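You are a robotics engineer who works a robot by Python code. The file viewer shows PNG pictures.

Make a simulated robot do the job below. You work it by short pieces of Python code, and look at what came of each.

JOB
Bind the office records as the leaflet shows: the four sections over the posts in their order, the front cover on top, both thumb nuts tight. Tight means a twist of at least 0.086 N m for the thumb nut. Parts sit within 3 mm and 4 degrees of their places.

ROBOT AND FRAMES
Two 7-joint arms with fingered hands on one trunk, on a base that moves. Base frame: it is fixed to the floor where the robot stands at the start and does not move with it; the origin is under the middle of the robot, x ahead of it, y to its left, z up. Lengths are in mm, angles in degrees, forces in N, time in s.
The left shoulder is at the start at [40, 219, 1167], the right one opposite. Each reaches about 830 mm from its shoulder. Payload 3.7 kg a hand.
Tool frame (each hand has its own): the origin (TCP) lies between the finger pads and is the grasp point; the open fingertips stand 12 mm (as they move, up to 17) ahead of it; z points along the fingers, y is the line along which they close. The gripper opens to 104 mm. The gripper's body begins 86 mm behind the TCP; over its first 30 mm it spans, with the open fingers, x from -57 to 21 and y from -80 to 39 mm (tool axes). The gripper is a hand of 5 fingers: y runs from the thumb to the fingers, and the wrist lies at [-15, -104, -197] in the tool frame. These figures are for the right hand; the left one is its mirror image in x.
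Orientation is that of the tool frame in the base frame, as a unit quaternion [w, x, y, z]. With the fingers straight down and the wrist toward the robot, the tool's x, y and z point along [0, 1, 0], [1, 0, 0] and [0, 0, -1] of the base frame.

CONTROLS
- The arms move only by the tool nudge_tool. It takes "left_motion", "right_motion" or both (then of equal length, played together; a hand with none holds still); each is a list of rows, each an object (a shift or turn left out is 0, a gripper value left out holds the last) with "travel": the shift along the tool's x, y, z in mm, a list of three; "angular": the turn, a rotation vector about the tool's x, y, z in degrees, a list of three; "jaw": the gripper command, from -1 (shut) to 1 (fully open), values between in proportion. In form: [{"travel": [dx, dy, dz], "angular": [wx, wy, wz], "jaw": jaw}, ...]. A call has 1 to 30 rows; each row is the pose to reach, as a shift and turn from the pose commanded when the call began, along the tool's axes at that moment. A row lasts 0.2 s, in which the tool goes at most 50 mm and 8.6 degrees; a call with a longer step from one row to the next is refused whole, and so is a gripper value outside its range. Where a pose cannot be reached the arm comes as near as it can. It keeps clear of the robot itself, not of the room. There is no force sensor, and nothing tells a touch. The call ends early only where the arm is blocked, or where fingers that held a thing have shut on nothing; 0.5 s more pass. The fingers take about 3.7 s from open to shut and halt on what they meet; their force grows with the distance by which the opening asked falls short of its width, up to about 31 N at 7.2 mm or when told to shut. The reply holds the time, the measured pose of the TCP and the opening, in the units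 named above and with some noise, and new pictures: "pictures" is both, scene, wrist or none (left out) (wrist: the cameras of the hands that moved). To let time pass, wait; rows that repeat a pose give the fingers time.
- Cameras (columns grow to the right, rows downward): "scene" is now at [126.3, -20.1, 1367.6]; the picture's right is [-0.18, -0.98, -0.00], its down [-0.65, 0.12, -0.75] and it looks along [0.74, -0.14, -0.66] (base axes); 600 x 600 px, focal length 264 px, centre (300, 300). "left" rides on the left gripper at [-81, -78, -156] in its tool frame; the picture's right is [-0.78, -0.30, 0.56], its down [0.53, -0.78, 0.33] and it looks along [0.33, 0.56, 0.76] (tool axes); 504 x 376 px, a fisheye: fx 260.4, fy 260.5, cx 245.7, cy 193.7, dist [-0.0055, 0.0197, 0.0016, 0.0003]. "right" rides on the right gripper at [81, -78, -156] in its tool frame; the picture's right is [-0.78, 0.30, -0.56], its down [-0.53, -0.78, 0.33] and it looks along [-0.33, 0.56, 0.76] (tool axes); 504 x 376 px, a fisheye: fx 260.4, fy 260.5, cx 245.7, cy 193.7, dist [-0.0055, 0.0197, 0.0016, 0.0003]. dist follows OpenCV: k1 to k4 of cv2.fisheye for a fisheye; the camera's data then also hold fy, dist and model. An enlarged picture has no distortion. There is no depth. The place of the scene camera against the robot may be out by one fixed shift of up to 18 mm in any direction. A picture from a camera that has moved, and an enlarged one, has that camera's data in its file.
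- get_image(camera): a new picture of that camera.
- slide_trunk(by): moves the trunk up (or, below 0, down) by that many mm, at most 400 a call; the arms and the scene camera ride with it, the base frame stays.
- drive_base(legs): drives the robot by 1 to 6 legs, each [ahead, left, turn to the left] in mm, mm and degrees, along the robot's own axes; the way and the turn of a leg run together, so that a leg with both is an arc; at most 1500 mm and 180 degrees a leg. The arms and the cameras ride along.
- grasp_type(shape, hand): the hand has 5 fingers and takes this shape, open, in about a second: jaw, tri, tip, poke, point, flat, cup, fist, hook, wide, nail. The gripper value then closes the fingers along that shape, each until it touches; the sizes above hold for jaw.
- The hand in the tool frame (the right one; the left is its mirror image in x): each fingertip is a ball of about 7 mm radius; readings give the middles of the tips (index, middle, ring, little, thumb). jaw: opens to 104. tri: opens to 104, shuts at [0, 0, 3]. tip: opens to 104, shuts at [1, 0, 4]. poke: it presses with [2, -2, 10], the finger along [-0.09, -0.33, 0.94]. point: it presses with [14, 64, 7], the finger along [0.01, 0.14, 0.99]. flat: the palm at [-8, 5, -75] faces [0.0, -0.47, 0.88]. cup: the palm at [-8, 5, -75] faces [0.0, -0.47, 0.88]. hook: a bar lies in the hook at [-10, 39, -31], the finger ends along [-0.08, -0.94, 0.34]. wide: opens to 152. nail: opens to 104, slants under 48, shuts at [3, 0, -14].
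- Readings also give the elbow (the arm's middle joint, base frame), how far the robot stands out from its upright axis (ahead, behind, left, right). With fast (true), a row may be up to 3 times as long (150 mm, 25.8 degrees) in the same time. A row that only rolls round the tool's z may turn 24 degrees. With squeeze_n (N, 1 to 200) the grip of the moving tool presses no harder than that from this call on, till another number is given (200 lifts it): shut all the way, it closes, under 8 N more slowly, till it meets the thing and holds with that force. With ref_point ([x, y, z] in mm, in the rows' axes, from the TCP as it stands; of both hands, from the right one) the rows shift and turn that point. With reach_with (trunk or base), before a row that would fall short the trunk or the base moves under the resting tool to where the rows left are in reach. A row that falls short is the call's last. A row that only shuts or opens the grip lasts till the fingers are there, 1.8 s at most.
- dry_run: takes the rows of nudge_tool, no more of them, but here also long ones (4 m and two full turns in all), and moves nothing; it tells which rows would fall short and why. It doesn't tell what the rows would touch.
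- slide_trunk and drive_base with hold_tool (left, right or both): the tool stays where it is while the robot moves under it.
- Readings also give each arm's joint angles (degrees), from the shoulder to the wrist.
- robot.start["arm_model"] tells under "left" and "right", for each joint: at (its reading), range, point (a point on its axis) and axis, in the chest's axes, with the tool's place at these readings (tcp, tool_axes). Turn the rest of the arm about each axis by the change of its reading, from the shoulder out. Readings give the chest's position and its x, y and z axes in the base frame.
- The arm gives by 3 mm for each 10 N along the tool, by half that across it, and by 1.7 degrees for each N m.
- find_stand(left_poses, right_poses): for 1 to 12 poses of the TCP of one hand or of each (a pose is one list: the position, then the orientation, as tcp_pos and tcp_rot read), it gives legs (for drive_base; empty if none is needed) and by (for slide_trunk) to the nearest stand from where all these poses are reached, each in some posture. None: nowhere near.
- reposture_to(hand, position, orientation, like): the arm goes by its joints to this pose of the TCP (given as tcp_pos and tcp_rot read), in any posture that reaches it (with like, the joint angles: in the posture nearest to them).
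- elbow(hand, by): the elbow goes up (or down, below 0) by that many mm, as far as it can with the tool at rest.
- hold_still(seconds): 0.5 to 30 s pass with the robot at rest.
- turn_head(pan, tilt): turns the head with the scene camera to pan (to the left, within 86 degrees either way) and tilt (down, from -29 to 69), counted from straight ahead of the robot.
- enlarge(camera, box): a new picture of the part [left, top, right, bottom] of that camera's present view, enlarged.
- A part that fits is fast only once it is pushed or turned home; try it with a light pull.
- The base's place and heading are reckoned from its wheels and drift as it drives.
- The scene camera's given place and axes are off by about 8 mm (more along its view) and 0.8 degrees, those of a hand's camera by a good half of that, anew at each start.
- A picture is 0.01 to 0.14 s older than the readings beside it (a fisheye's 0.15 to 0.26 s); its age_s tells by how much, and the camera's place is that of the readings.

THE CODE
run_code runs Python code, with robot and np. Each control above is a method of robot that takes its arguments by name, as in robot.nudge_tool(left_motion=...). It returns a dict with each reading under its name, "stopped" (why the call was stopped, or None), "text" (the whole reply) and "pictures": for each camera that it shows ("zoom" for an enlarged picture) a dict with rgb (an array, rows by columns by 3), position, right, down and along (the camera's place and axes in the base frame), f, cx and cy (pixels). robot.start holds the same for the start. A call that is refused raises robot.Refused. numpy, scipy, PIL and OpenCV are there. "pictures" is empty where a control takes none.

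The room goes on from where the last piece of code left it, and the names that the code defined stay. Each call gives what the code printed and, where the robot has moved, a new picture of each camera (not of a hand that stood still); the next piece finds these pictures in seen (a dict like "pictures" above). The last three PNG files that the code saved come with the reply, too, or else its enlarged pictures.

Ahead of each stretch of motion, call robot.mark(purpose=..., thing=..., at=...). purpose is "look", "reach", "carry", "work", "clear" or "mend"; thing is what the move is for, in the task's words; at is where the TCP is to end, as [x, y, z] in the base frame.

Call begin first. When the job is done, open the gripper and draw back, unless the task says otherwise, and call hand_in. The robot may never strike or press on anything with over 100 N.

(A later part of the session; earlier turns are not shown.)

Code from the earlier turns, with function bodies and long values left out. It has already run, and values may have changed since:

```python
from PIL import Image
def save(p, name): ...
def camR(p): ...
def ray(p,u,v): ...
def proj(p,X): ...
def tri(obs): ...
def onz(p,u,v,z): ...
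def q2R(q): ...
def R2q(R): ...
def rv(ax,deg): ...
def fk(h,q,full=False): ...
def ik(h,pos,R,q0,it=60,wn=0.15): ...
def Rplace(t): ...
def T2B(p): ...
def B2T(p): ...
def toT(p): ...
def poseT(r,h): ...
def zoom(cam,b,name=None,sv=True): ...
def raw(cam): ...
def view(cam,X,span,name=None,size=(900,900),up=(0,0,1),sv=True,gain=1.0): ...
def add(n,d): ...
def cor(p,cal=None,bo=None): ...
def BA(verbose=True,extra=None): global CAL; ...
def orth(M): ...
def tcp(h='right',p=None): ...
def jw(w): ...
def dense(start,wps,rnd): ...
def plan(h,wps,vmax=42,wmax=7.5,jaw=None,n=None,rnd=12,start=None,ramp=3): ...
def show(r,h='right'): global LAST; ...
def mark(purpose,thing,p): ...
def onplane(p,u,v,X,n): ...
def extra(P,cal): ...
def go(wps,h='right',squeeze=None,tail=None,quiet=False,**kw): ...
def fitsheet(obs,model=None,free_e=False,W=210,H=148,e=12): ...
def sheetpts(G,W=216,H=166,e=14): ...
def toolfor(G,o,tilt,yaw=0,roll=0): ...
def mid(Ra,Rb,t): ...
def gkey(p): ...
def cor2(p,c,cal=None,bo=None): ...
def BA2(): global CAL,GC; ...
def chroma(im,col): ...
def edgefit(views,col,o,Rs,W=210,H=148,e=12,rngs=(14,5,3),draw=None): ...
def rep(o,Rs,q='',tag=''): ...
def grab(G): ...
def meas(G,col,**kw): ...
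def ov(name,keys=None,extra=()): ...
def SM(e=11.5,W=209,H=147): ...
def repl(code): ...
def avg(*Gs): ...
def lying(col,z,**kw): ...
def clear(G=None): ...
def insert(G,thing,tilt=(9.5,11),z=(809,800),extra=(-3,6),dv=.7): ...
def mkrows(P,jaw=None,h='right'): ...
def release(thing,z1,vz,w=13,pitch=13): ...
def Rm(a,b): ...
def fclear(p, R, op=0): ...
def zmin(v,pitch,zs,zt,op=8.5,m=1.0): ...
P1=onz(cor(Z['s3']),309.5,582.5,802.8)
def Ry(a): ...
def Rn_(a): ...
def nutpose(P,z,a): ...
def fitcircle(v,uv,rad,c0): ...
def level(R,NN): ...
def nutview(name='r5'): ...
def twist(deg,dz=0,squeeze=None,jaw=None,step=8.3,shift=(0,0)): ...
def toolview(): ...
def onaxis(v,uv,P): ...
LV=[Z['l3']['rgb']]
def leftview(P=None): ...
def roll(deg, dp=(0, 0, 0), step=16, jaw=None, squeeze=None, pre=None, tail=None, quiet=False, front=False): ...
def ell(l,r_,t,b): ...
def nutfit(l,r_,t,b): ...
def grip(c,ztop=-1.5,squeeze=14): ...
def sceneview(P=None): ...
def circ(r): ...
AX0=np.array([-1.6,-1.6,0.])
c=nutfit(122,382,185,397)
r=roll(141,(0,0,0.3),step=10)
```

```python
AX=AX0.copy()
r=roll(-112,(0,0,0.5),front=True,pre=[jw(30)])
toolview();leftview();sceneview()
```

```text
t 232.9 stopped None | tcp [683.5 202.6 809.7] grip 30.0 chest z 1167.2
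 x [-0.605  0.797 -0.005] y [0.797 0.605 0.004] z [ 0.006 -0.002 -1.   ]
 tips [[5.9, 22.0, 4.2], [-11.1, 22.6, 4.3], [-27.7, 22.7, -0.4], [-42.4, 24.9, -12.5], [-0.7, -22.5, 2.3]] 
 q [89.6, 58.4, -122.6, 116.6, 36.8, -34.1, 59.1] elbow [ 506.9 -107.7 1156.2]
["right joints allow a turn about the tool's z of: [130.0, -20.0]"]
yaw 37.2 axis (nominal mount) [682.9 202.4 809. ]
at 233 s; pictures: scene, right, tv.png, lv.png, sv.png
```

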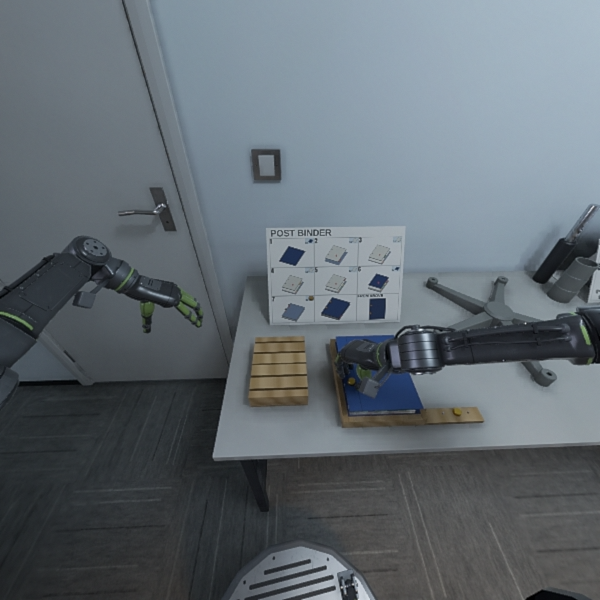

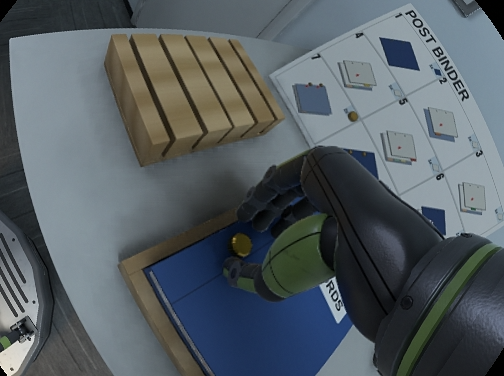

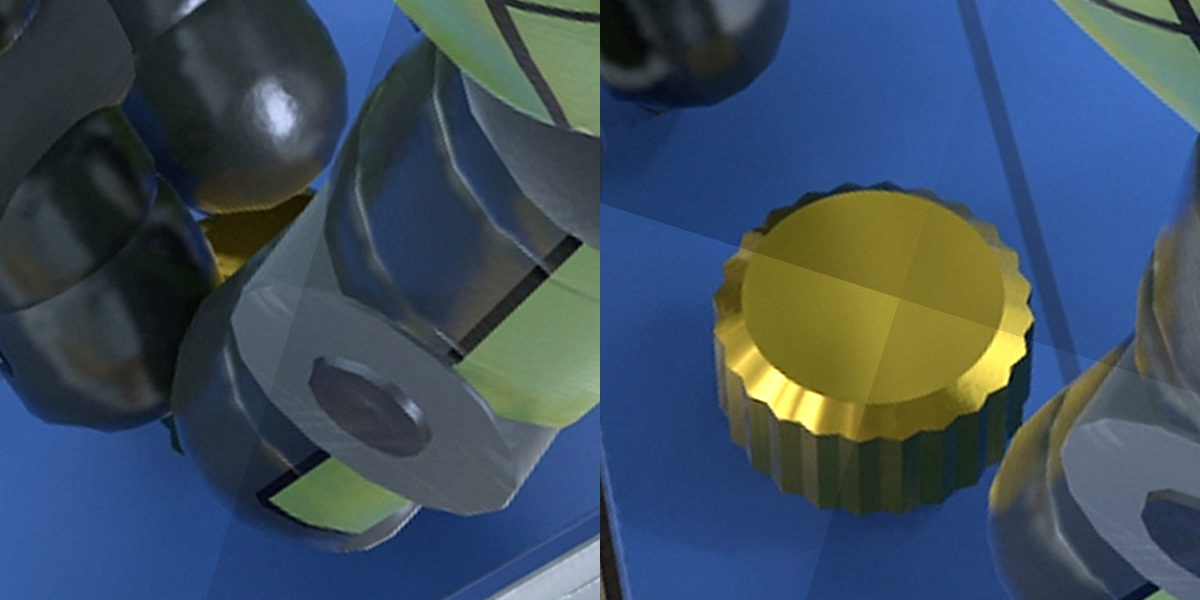

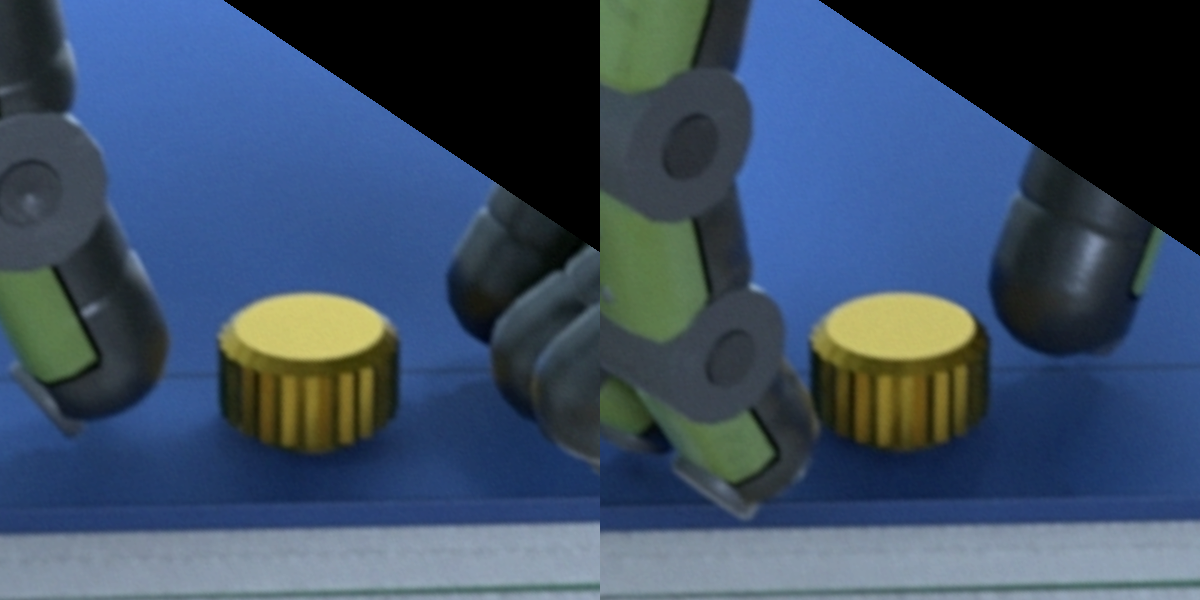

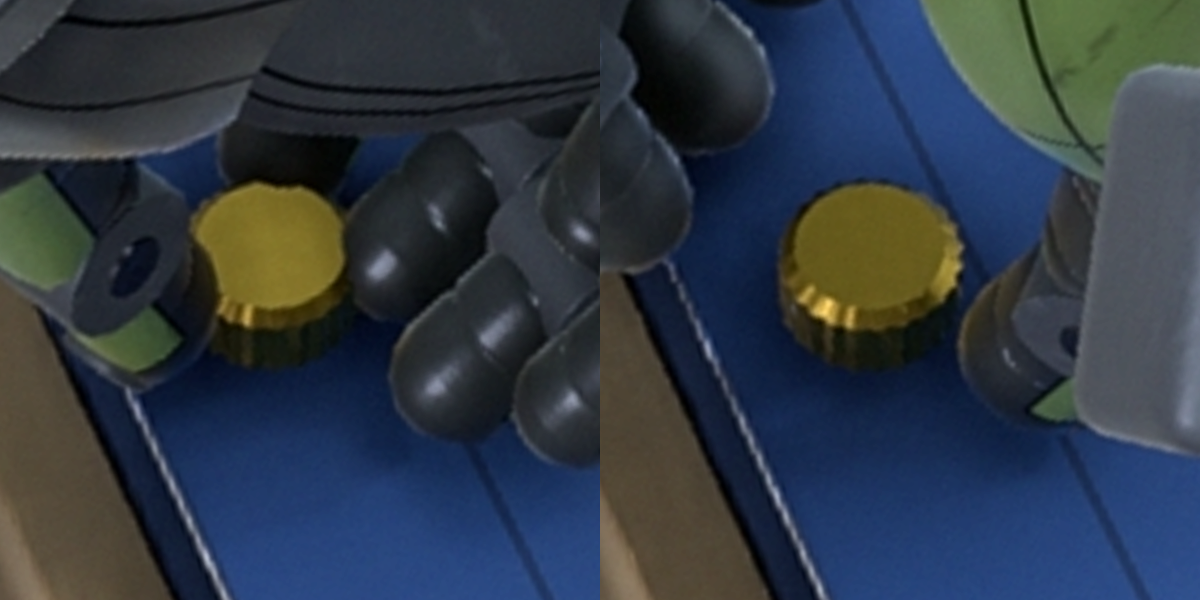

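```python
c=nutfit(143,404,191,404)
p,R=tcp()
r=grip(c,808.4-c[2],18)
AX=circ(r)
toolview()
```

```text
[681.8 200.8 809.1] [-0.4 -2.4  0.6] tilt [-0.4 -0.2] 0.0
t 234.9 stopped None | tcp [682.3 201.  809. ] grip 8.0 chest z 1167.2
 x [-0.602  0.798 -0.002] y [0.798 0.602 0.003] z [ 0.004  0.    -1.   ]
 tips [[8.0, 8.6, 3.6], [-12.4, 9.6, 4.1], [-28.6, 3.0, -0.1], [-42.0, 6.3, -12.3], [0.0, -13.5, 2.5]] 
 q [89.1, 58.6, -122.4, 116.8, 36.3, -34.2, 59.6] elbow [ 502.  -106.1 1155. ]
["right joints allow a turn about the tool's z of: [130.0, -20.0]"]
centre [-2.6 -0. ] radius 13.7
at 235 s; pictures: scene, right, tv.png
```

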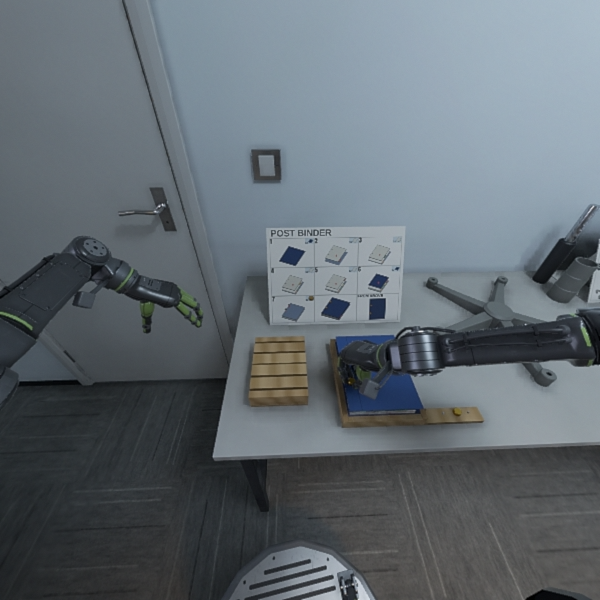

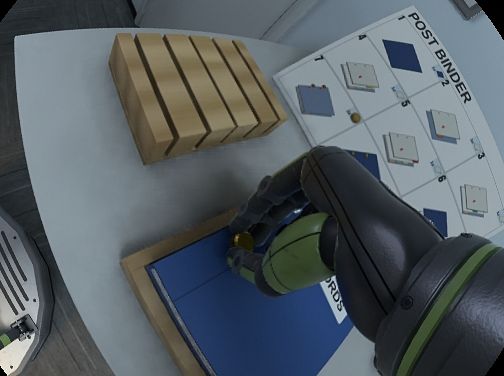

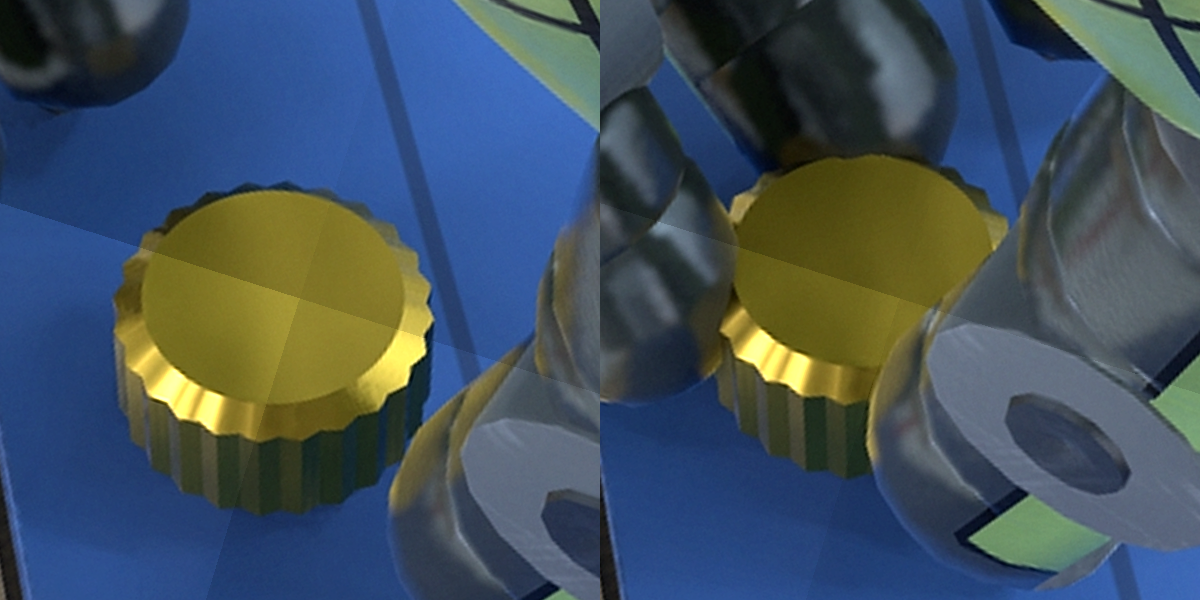

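```python
AX=np.array([-2.3,-0.8,0])
r=roll(20,(0,0,-0.5),step=8)
circ(r);toolview()
```

```text
t 236.4 stopped None | tcp [684.5 205.5 808.2] grip 7.0 chest z 1168.1
 x [-0.295  0.956  0.005] y [0.956 0.295 0.006] z [ 0.004  0.006 -1.   ]
 tips [[5.6, 4.0, 3.1], [-11.8, 8.9, 4.2], [-28.6, 3.0, -0.1], [-42.0, 6.3, -12.3], [7.6, -7.9, 1.1]] 
 q [81.4, 56.4, -113.9, 120.4, 27.7, -53.1, 82.0] elbow [ 510.7  -98.5 1131. ]
["right joints allow a turn about the tool's z of: [110.0, -40.0]"]
yaw 17.1 axis (nominal mount) [684.7 205.1 807.5]
centre [-6.1 -4.1] radius 14.2
at 236 s; pictures: scene, right, tv.png
```

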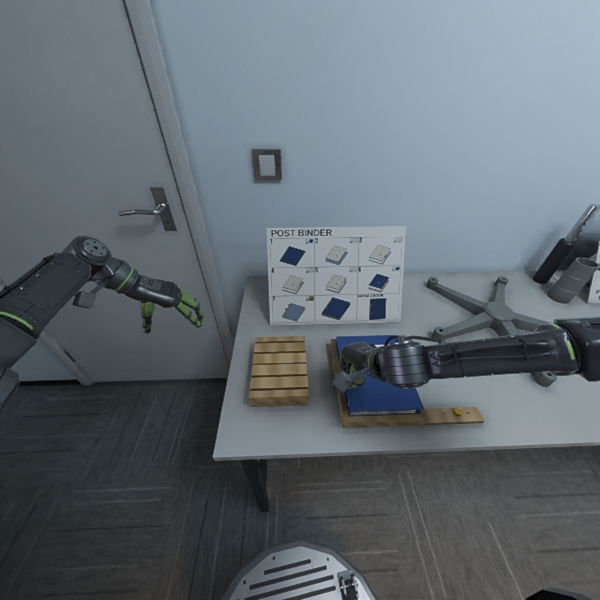

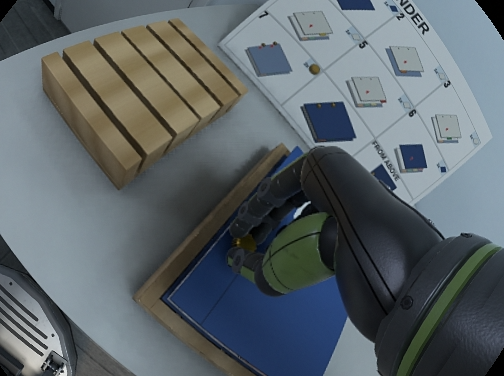

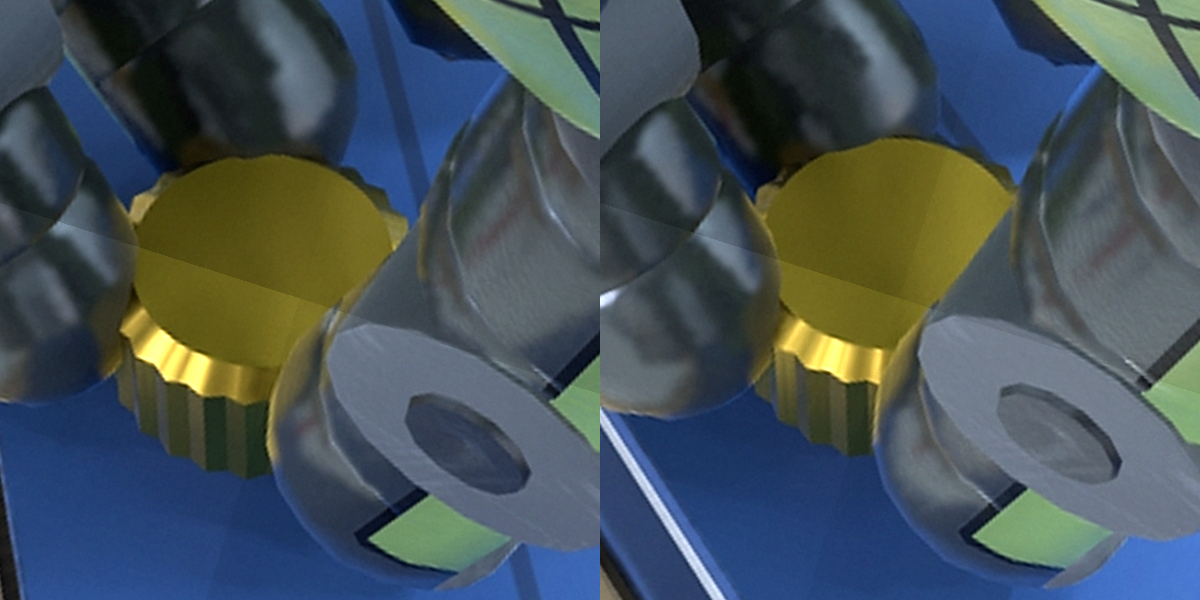

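```python
r=robot.hold_still(seconds=0.5);show(r);circ(r);toolview();leftview();sceneview()
```

```text
t 236.9 stopped None | tcp [685.4 205.8 809.2] grip 4.3 chest z 1168.1
 x [-0.296  0.955  0.006] y [0.955 0.296 0.006] z [ 0.004  0.007 -1.   ]
 tips [[6.0, 3.9, 3.0], [-10.1, 8.8, 5.3], [-28.4, 1.1, -0.4], [-42.0, 2.2, -11.8], [8.3, -3.7, -0.9]] 
 q [81.5, 56.4, -113.9, 120.5, 27.7, -53.2, 82.0] elbow [ 510.7  -98.5 1131. ]
centre [-5.1 -3.6] radius 13.4
at 237 s; pictures: scene, tv.png, lv.png, sv.png
```

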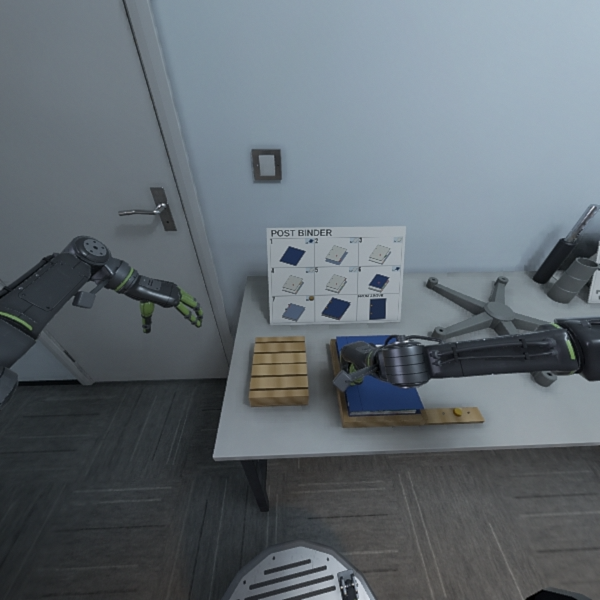

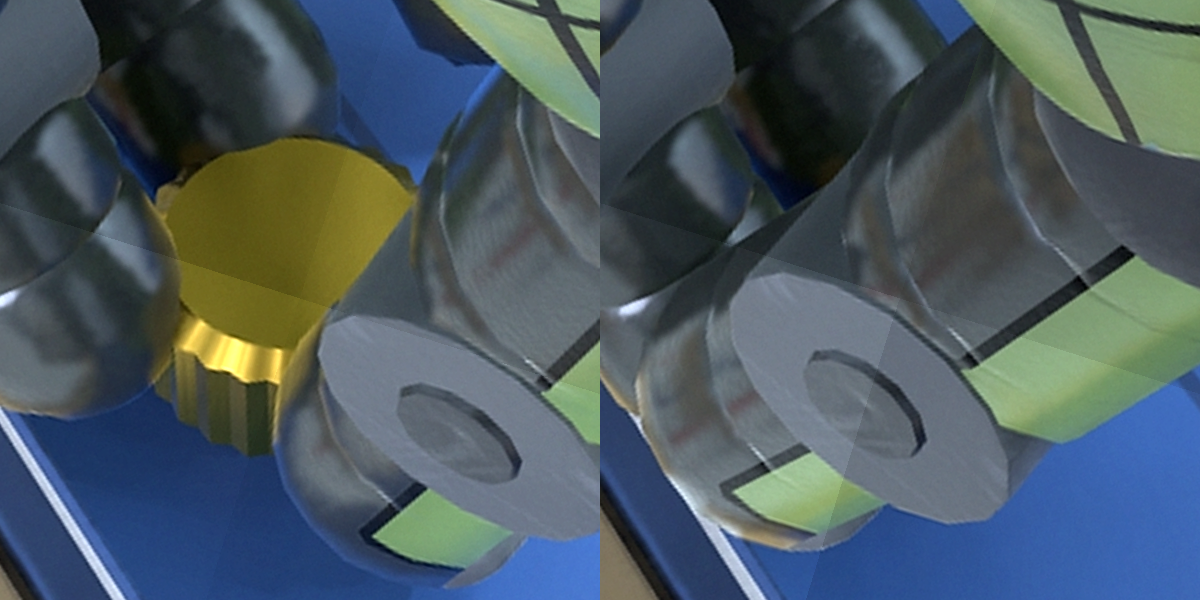

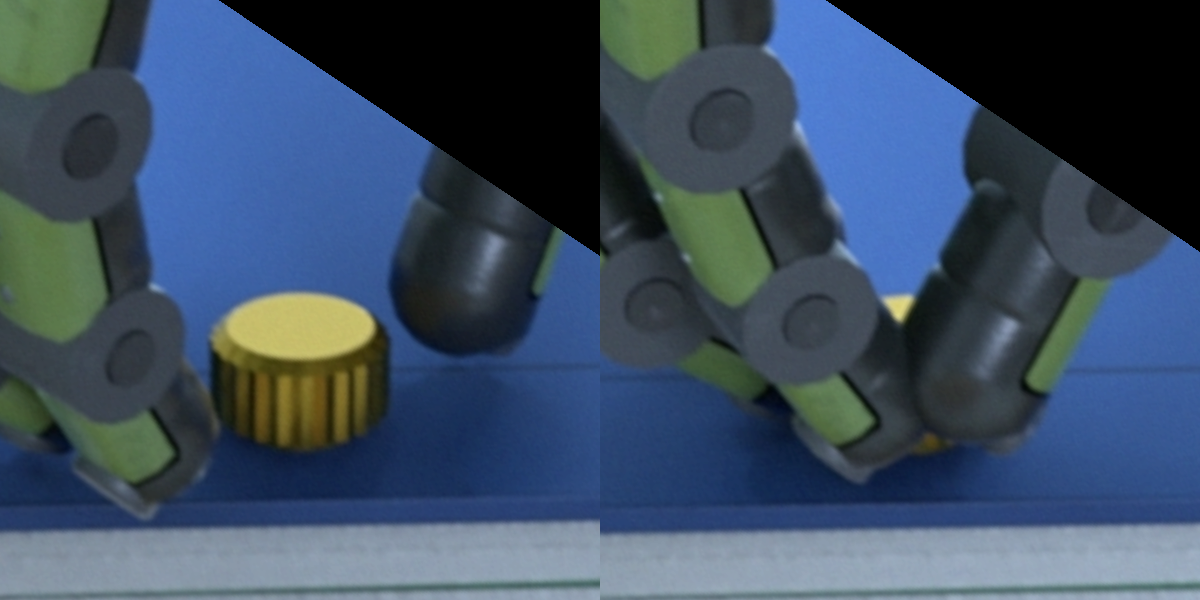

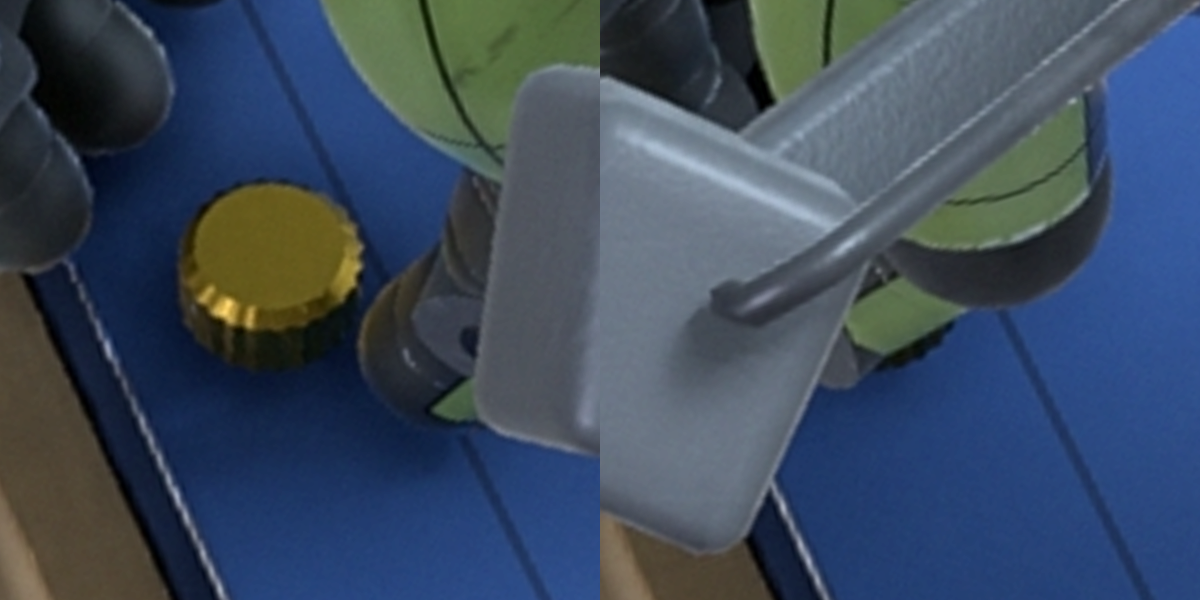

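```python
mark('work','near thumb nut',[P1[0],P1[1],809])
LVb=LV[-2]
r=robot.nudge_tool(right_motion=[{'jaw':jw(27)}]);show(r)
toolview();leftview();Image.fromarray(np.hstack([LVb,LV[-1]])).save('lv.png')
```

```text
t 238.2 stopped None | tcp [683.5 200.1 808.1] grip 27.2 chest z 1167.3
 x [-0.295  0.956  0.001] y [0.956 0.295 0.001] z [ 0.001  0.001 -1.   ]
 tips [[6.2, 19.7, 4.3], [-10.8, 20.5, 4.1], [-27.7, 20.9, -0.5], [-43.2, 23.1, -11.6], [0.7, -21.0, 3.2]] 
 q [81.6, 56.7, -114.1, 120.4, 27.9, -53.1, 81.7] elbow [ 508.7  -99.3 1133.1]
["right joints allow a turn about the tool's z of: [110.0, -40.0]"]
at 238 s; pictures: scene, right, tv.png, lv.png
```

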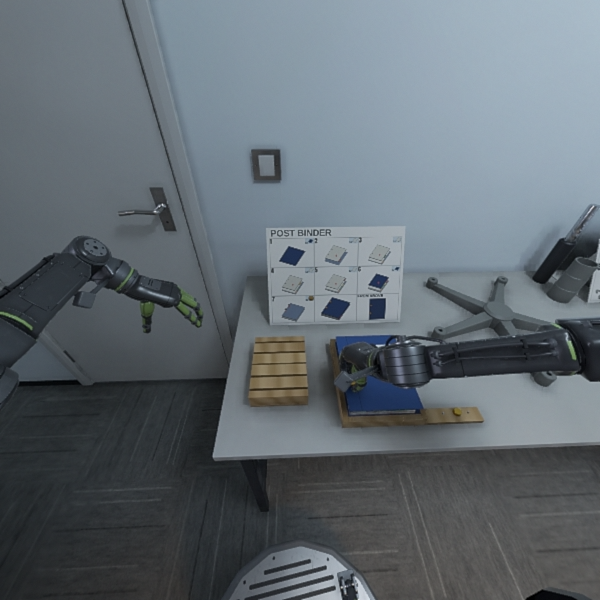

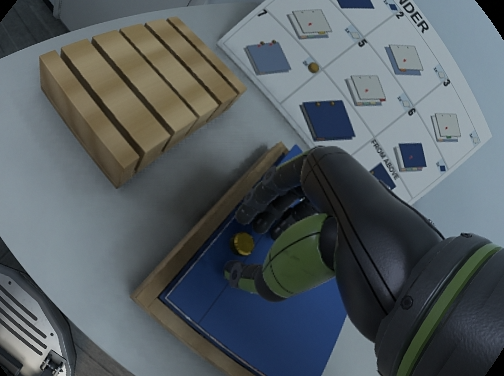

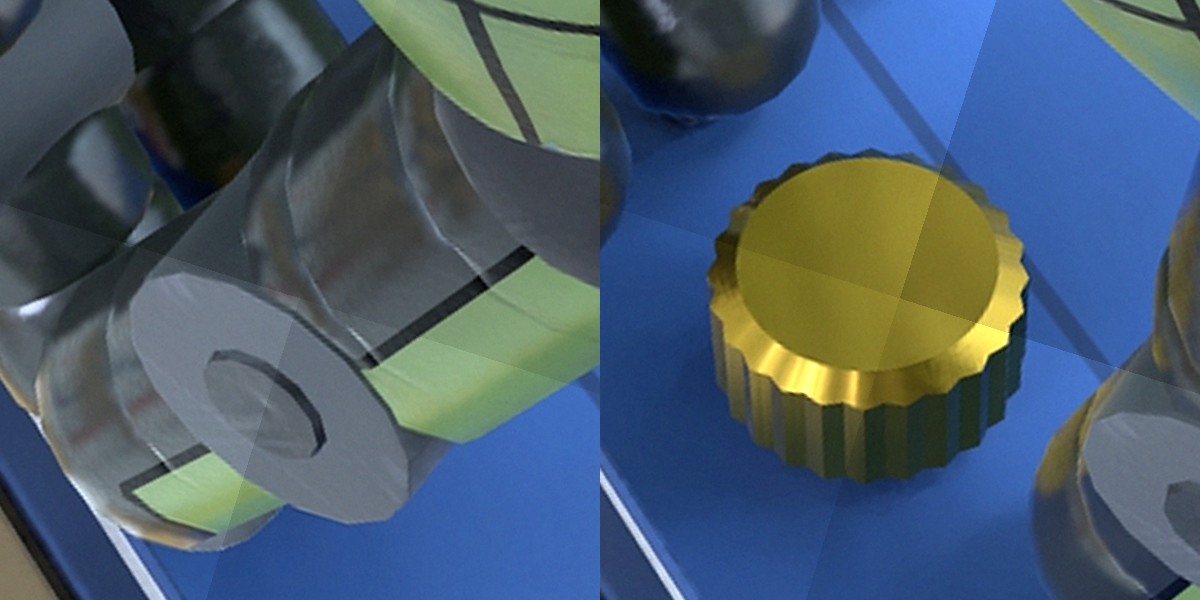

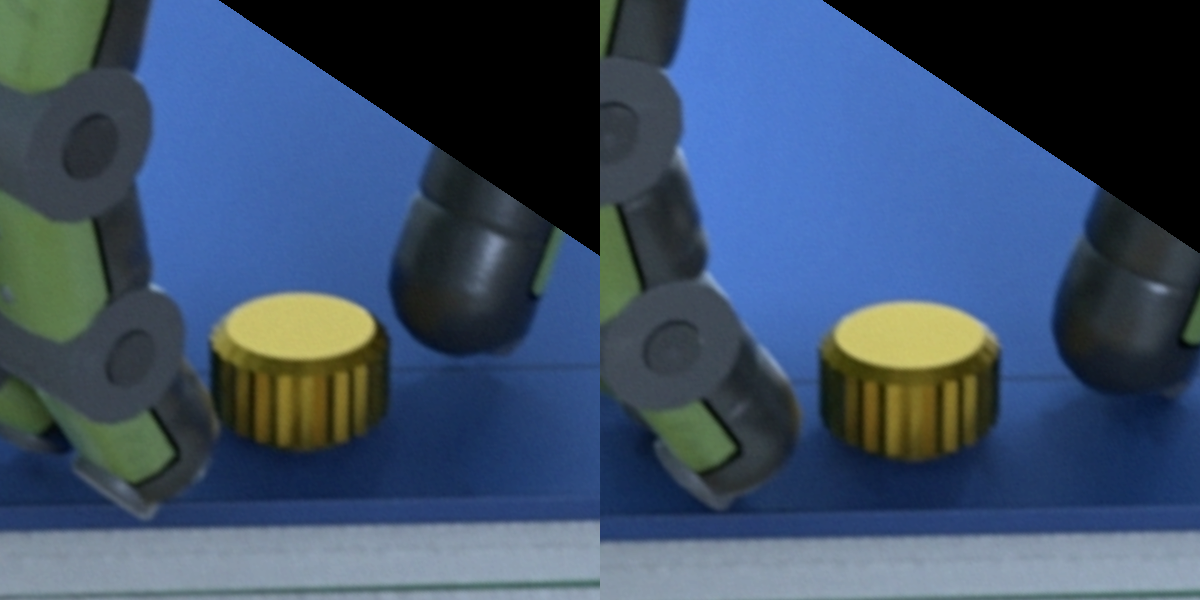

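```python
c=nutfit(137,399,158,371)
p,R=tcp();print(p)
NG=np.array([0.0,-1.4,0])
r=grip(c,808.2-c[2],16)
circ(r)
toolview()
```

```text
[682.3 198.7 809.2] [-1.  -1.5 -1.1] tilt [-0.4 -0.3] 0.0
[683.5 200.1 808.1]
t 240.1 stopped None | tcp [683.8 200.2 806.4] grip 9.2 chest z 1167.3
 x [-0.294  0.956  0.004] y [0.956 0.294 0.003] z [ 0.001  0.005 -1.   ]
 tips [[6.0, 10.9, 3.8], [-10.4, 9.2, 3.6], [-27.4, 3.7, 0.4], [-42.7, 6.2, -12.3], [1.3, -14.8, 3.1]] 
 q [81.5, 56.9, -114.1, 120.5, 27.8, -52.9, 81.6] elbow [ 507.1 -100.4 1130.9]
["right joints allow a turn about the tool's z of: [110.0, -40.0]"]
centre [-1.  -1.1] radius 13.9
at 240 s; pictures: scene, right, tv.png
```

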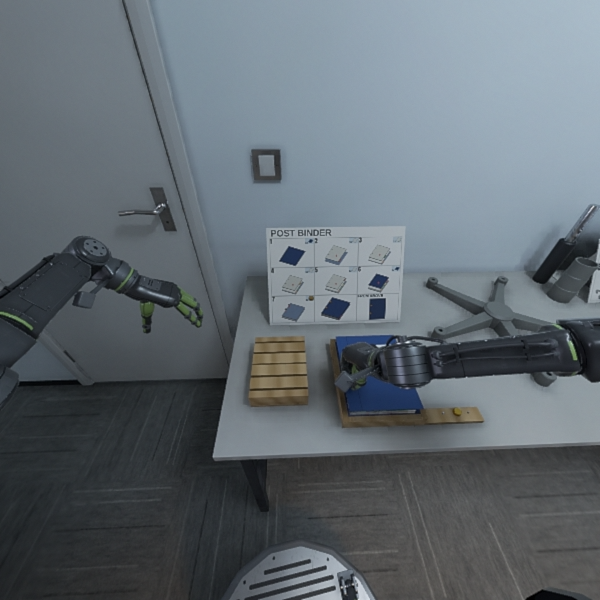

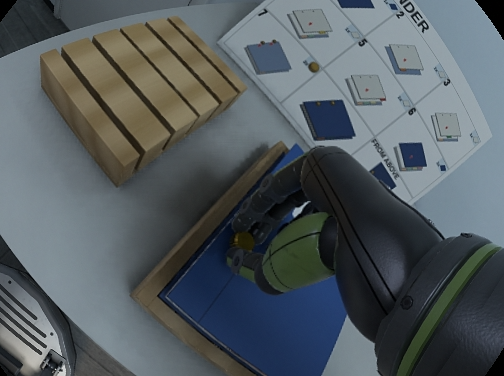

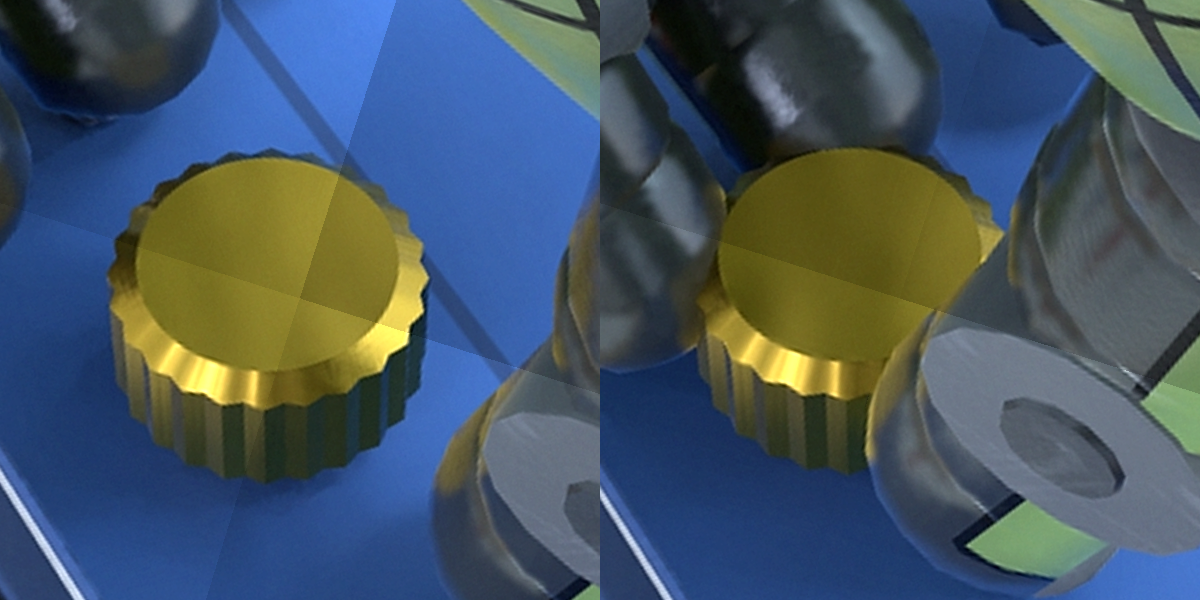

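```python
AX=np.array([-1,-1.2,0])
r=roll(11,(0,0,0),step=6)
circ(r);toolview()
```

```text
t 241.3 stopped None | tcp [683.3 200.7 807.5] grip 8.0 chest z 1167.8
 x [-0.106  0.994  0.003] y [0.994 0.106 0.001] z [ 0.     0.003 -1.   ]
 tips [[6.9, 10.1, 4.1], [-10.4, 9.2, 3.6], [-27.4, 3.7, 0.4], [-42.7, 6.2, -12.3], [-0.5, -15.5, 4.0]] 
 q [80.0, 54.0, -112.6, 121.2, 26.9, -63.0, 92.7] elbow [ 519.7  -88.3 1128.5]
["right joints allow a turn about the tool's z of: [100.0, -50.0]"]
yaw 6.1 axis (nominal mount) [682.9 201.4 806.8]
centre [-1.2 -1.4] radius 14.1
at 241 s; pictures: scene, right, tv.png
```

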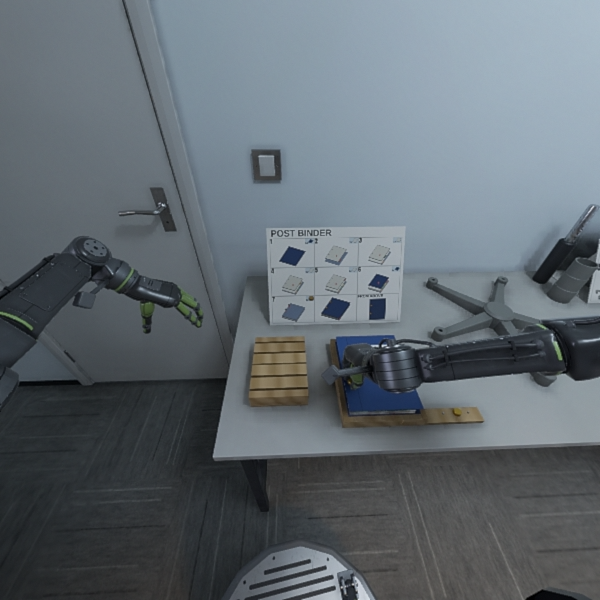

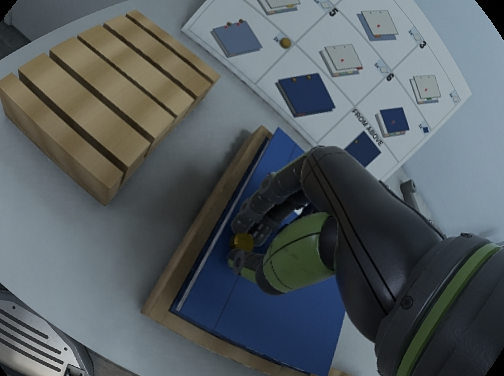

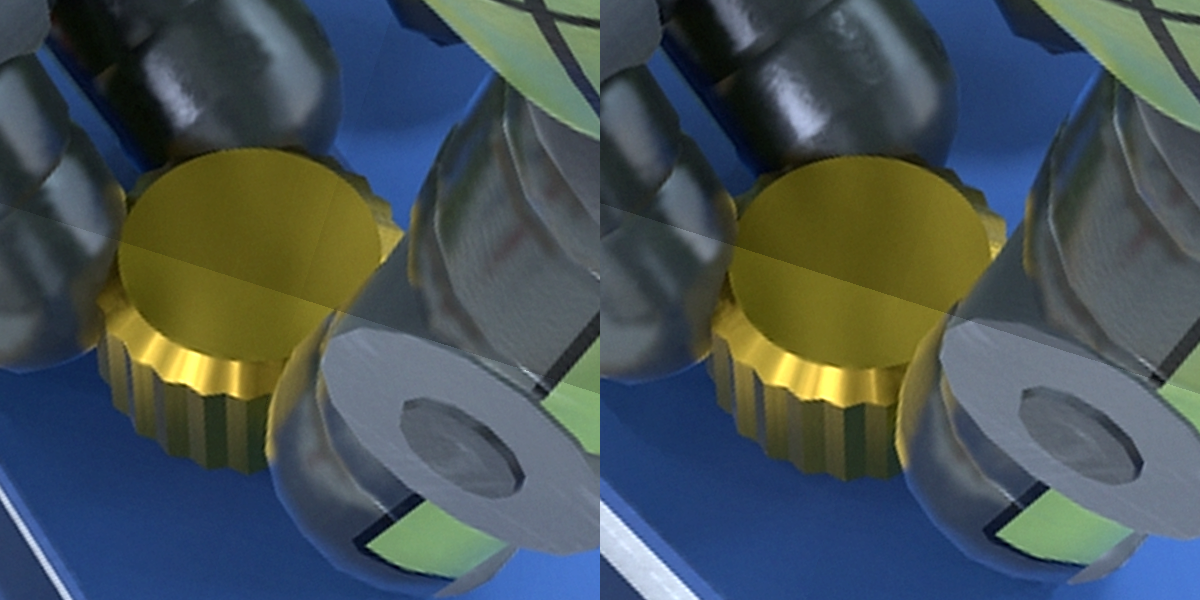

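```python
r=roll(20,(0,0,0),step=7)
circ(r);toolview()
```

```text
t 242.6 stopped None | tcp [682.6 201.1 808.2] grip 7.7 chest z 1167.2
 x [0.242 0.97  0.001] y [ 0.97  -0.242  0.002] z [ 0.002  0.    -1.   ]
 tips [[6.1, 10.0, 4.3], [-10.4, 9.9, 4.1], [-27.4, 3.7, 0.4], [-42.7, 6.2, -12.3], [-2.7, -14.3, 2.5]] 
 q [77.6, 47.7, -109.4, 120.3, 30.0, -80.1, 109.9] elbow [ 540.   -59.9 1113.6]
["right joints allow a turn about the tool's z of: [80.0, -70.0]"]
yaw -14.0 axis (nominal mount) [682.5 202.  807.5]
centre [-2.1 -0.8] radius 13.5
at 243 s; pictures: scene, right, tv.png
```

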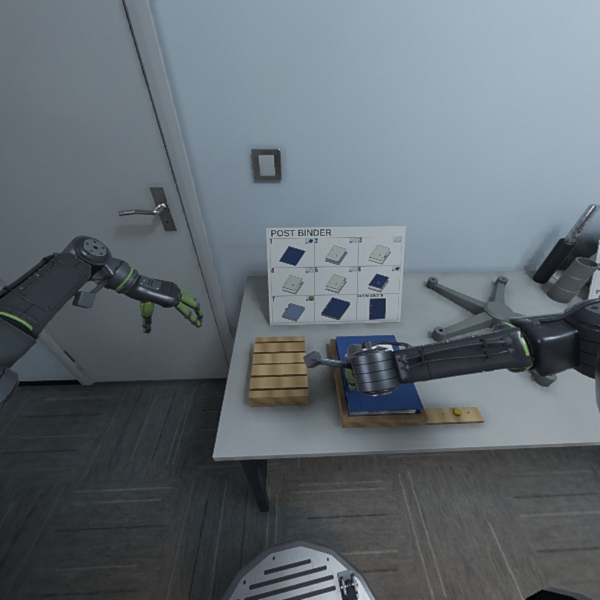

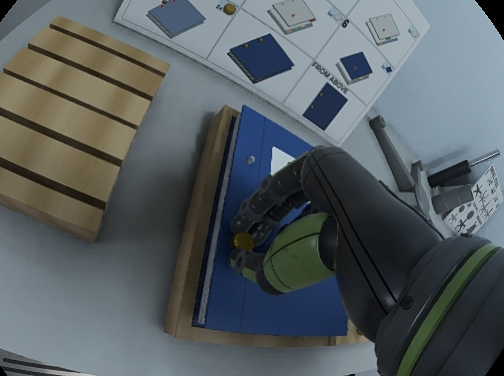

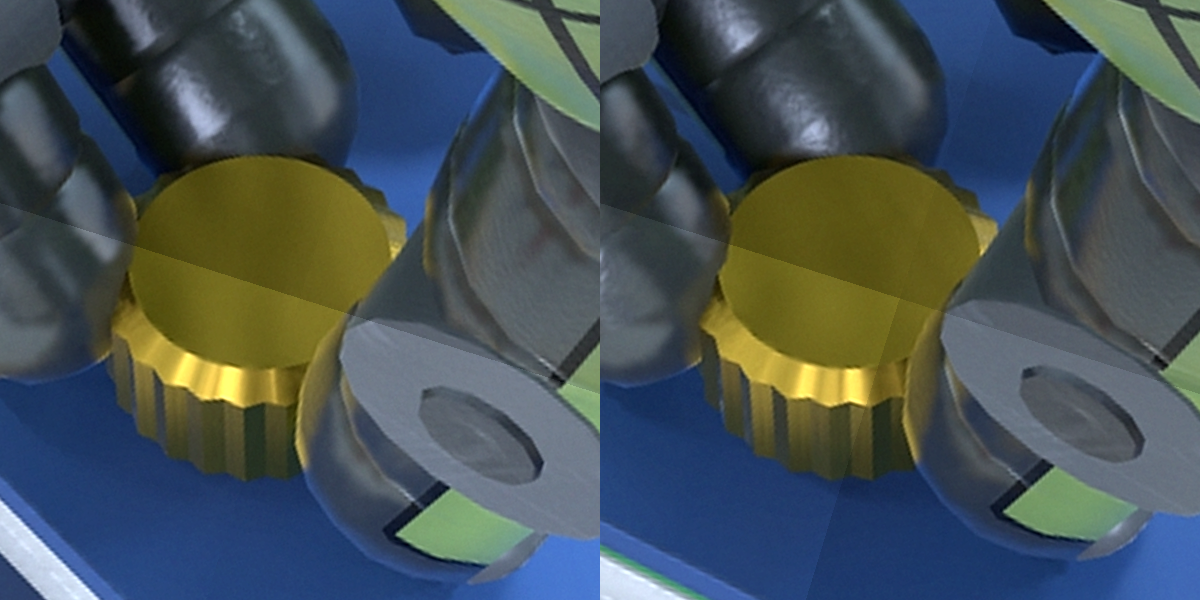

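```python
r=roll(12,(0,0,-0.3),step=6)
circ(r);toolview()
```

```text
t 244.1 stopped None | tcp [684.4 201.  809.1] grip 4.4 chest z 1167.7
 x [0.441 0.898 0.008] y [ 0.898 -0.441  0.005] z [ 0.008  0.005 -1.   ]
 tips [[5.6, 7.2, 4.1], [-12.0, 8.1, 4.0], [-27.1, 3.7, 0.4], [-42.9, 5.4, -12.5], [9.8, -1.2, -1.7]] 
 q [75.6, 44.0, -106.0, 118.3, 33.2, -89.1, 119.1] elbow [ 548.9  -45.  1100.7]
["right joints allow a turn about the tool's z of: [70.0, -80.0]"]
yaw -26.2 axis (nominal mount) [684.5 201.9 808.4]
centre [-3.7 -2.7] radius 13.6
at 244 s; pictures: scene, right, tv.png
```

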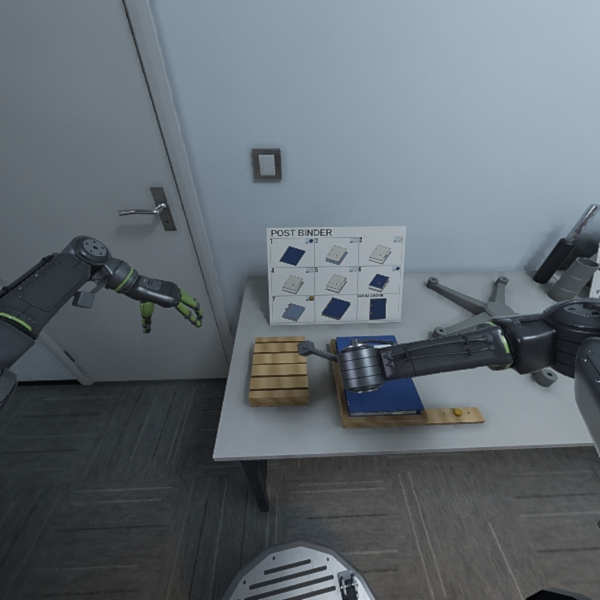

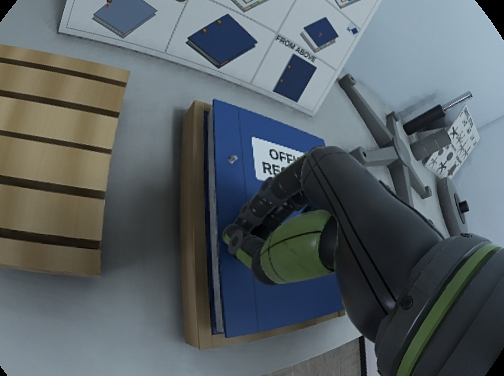

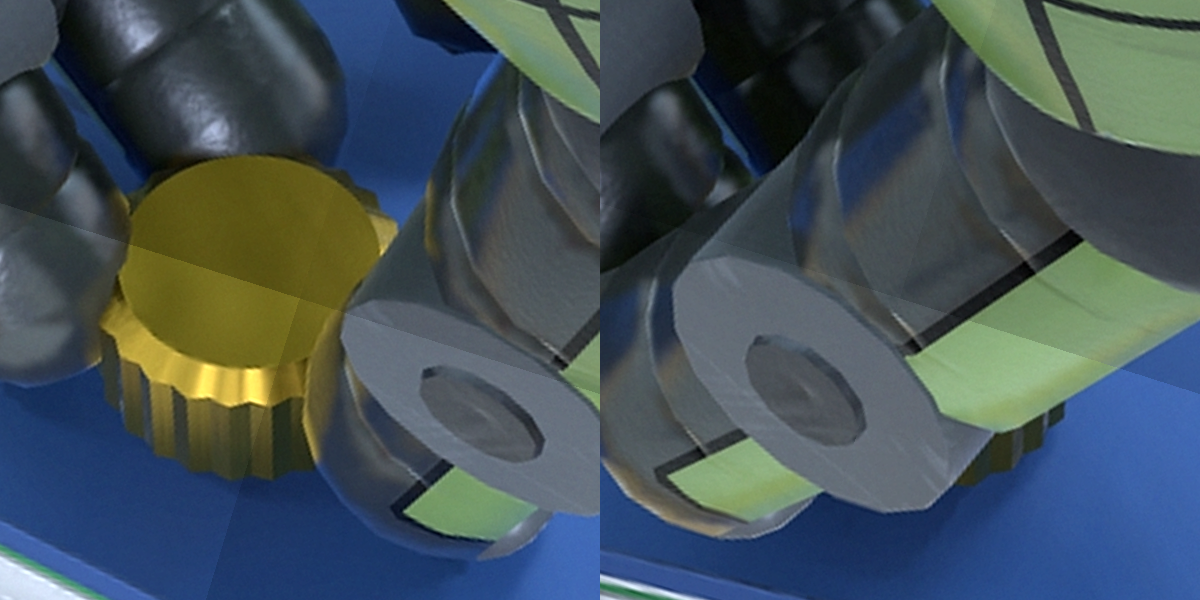

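```python
AX=np.array([-1,-1.2,0])
r=roll(-56,(0,0,0.6),front=True,pre=[jw(28)])
toolview();leftview()
```

```text
t 246.5 stopped None | tcp [682.6 200.7 808.4] grip 27.9 chest z 1167.5
 x [-0.503  0.864  0.002] y [0.864 0.503 0.004] z [ 0.002  0.004 -1.   ]
 tips [[6.2, 20.9, 4.1], [-11.0, 20.6, 4.3], [-27.3, 20.8, 0.0], [-43.2, 22.7, -13.0], [0.6, -21.8, 2.7]] 
 q [85.6, 58.8, -118.4, 118.2, 32.5, -40.5, 67.3] elbow [ 502.  -106.5 1144.5]
["right joints allow a turn about the tool's z of: [130.0, -20.0]"]
yaw 30.2 axis (nominal mount) [681.9 201.2 807.7]
at 247 s; pictures: scene, right, tv.png, lv.png
```

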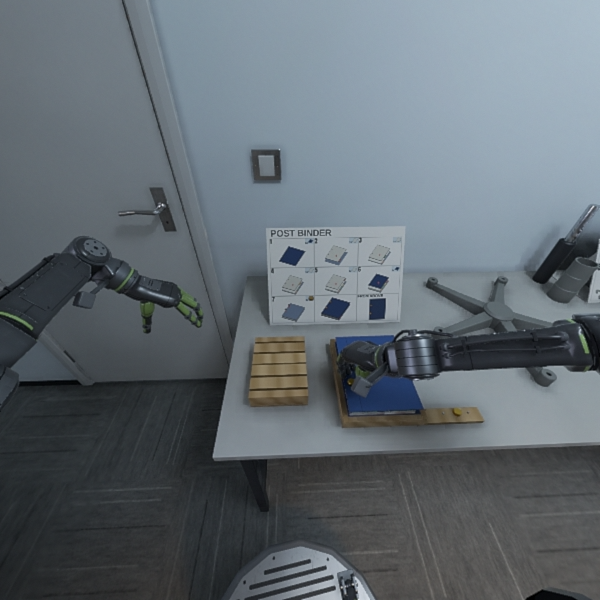

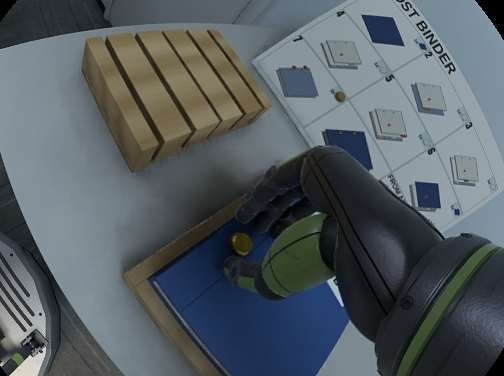

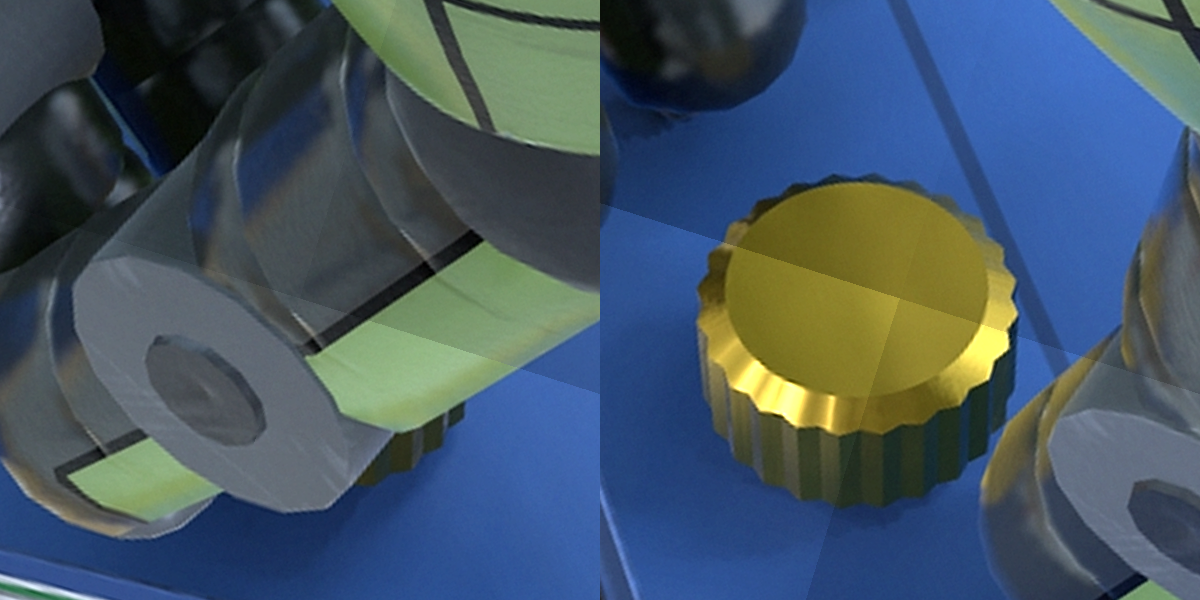

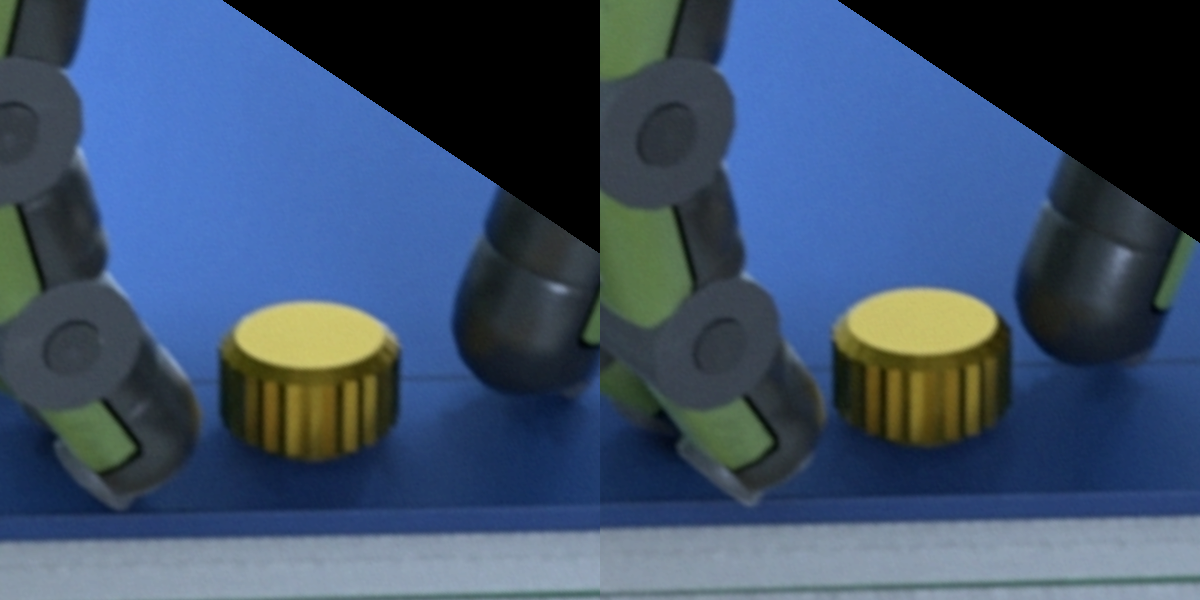

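```python
c=nutfit(126,388,183,396)
p,R=tcp();print(p)
r=grip(c,807.9-c[2],24)
circ(r)
toolview()
```

```text
[680.9 200.  808.7] [ 0.3 -1.8 -0.3] tilt [-0.1 -0.8] 0.0
[682.6 200.7 808.4]
t 248.6 stopped None | tcp [683.8 199.7 808.9] grip 10.1 chest z 1167.5
 x [-0.499  0.867  0.003] y [0.867 0.499 0.003] z [ 0.001  0.004 -1.   ]
 tips [[7.5, 9.9, 3.2], [-10.5, 7.9, 3.2], [-26.6, 3.6, -0.4], [-42.8, 6.2, -12.1], [0.7, -15.8, 1.2]] 
 q [85.4, 58.9, -118.3, 118.3, 32.2, -40.6, 67.7] elbow [ 499.9 -108.8 1144.8]
["right joints allow a turn about the tool's z of: [130.0, -30.0]"]
centre [-0.3 -1.8] radius 14.1
at 249 s; pictures: scene, right, tv.png
```

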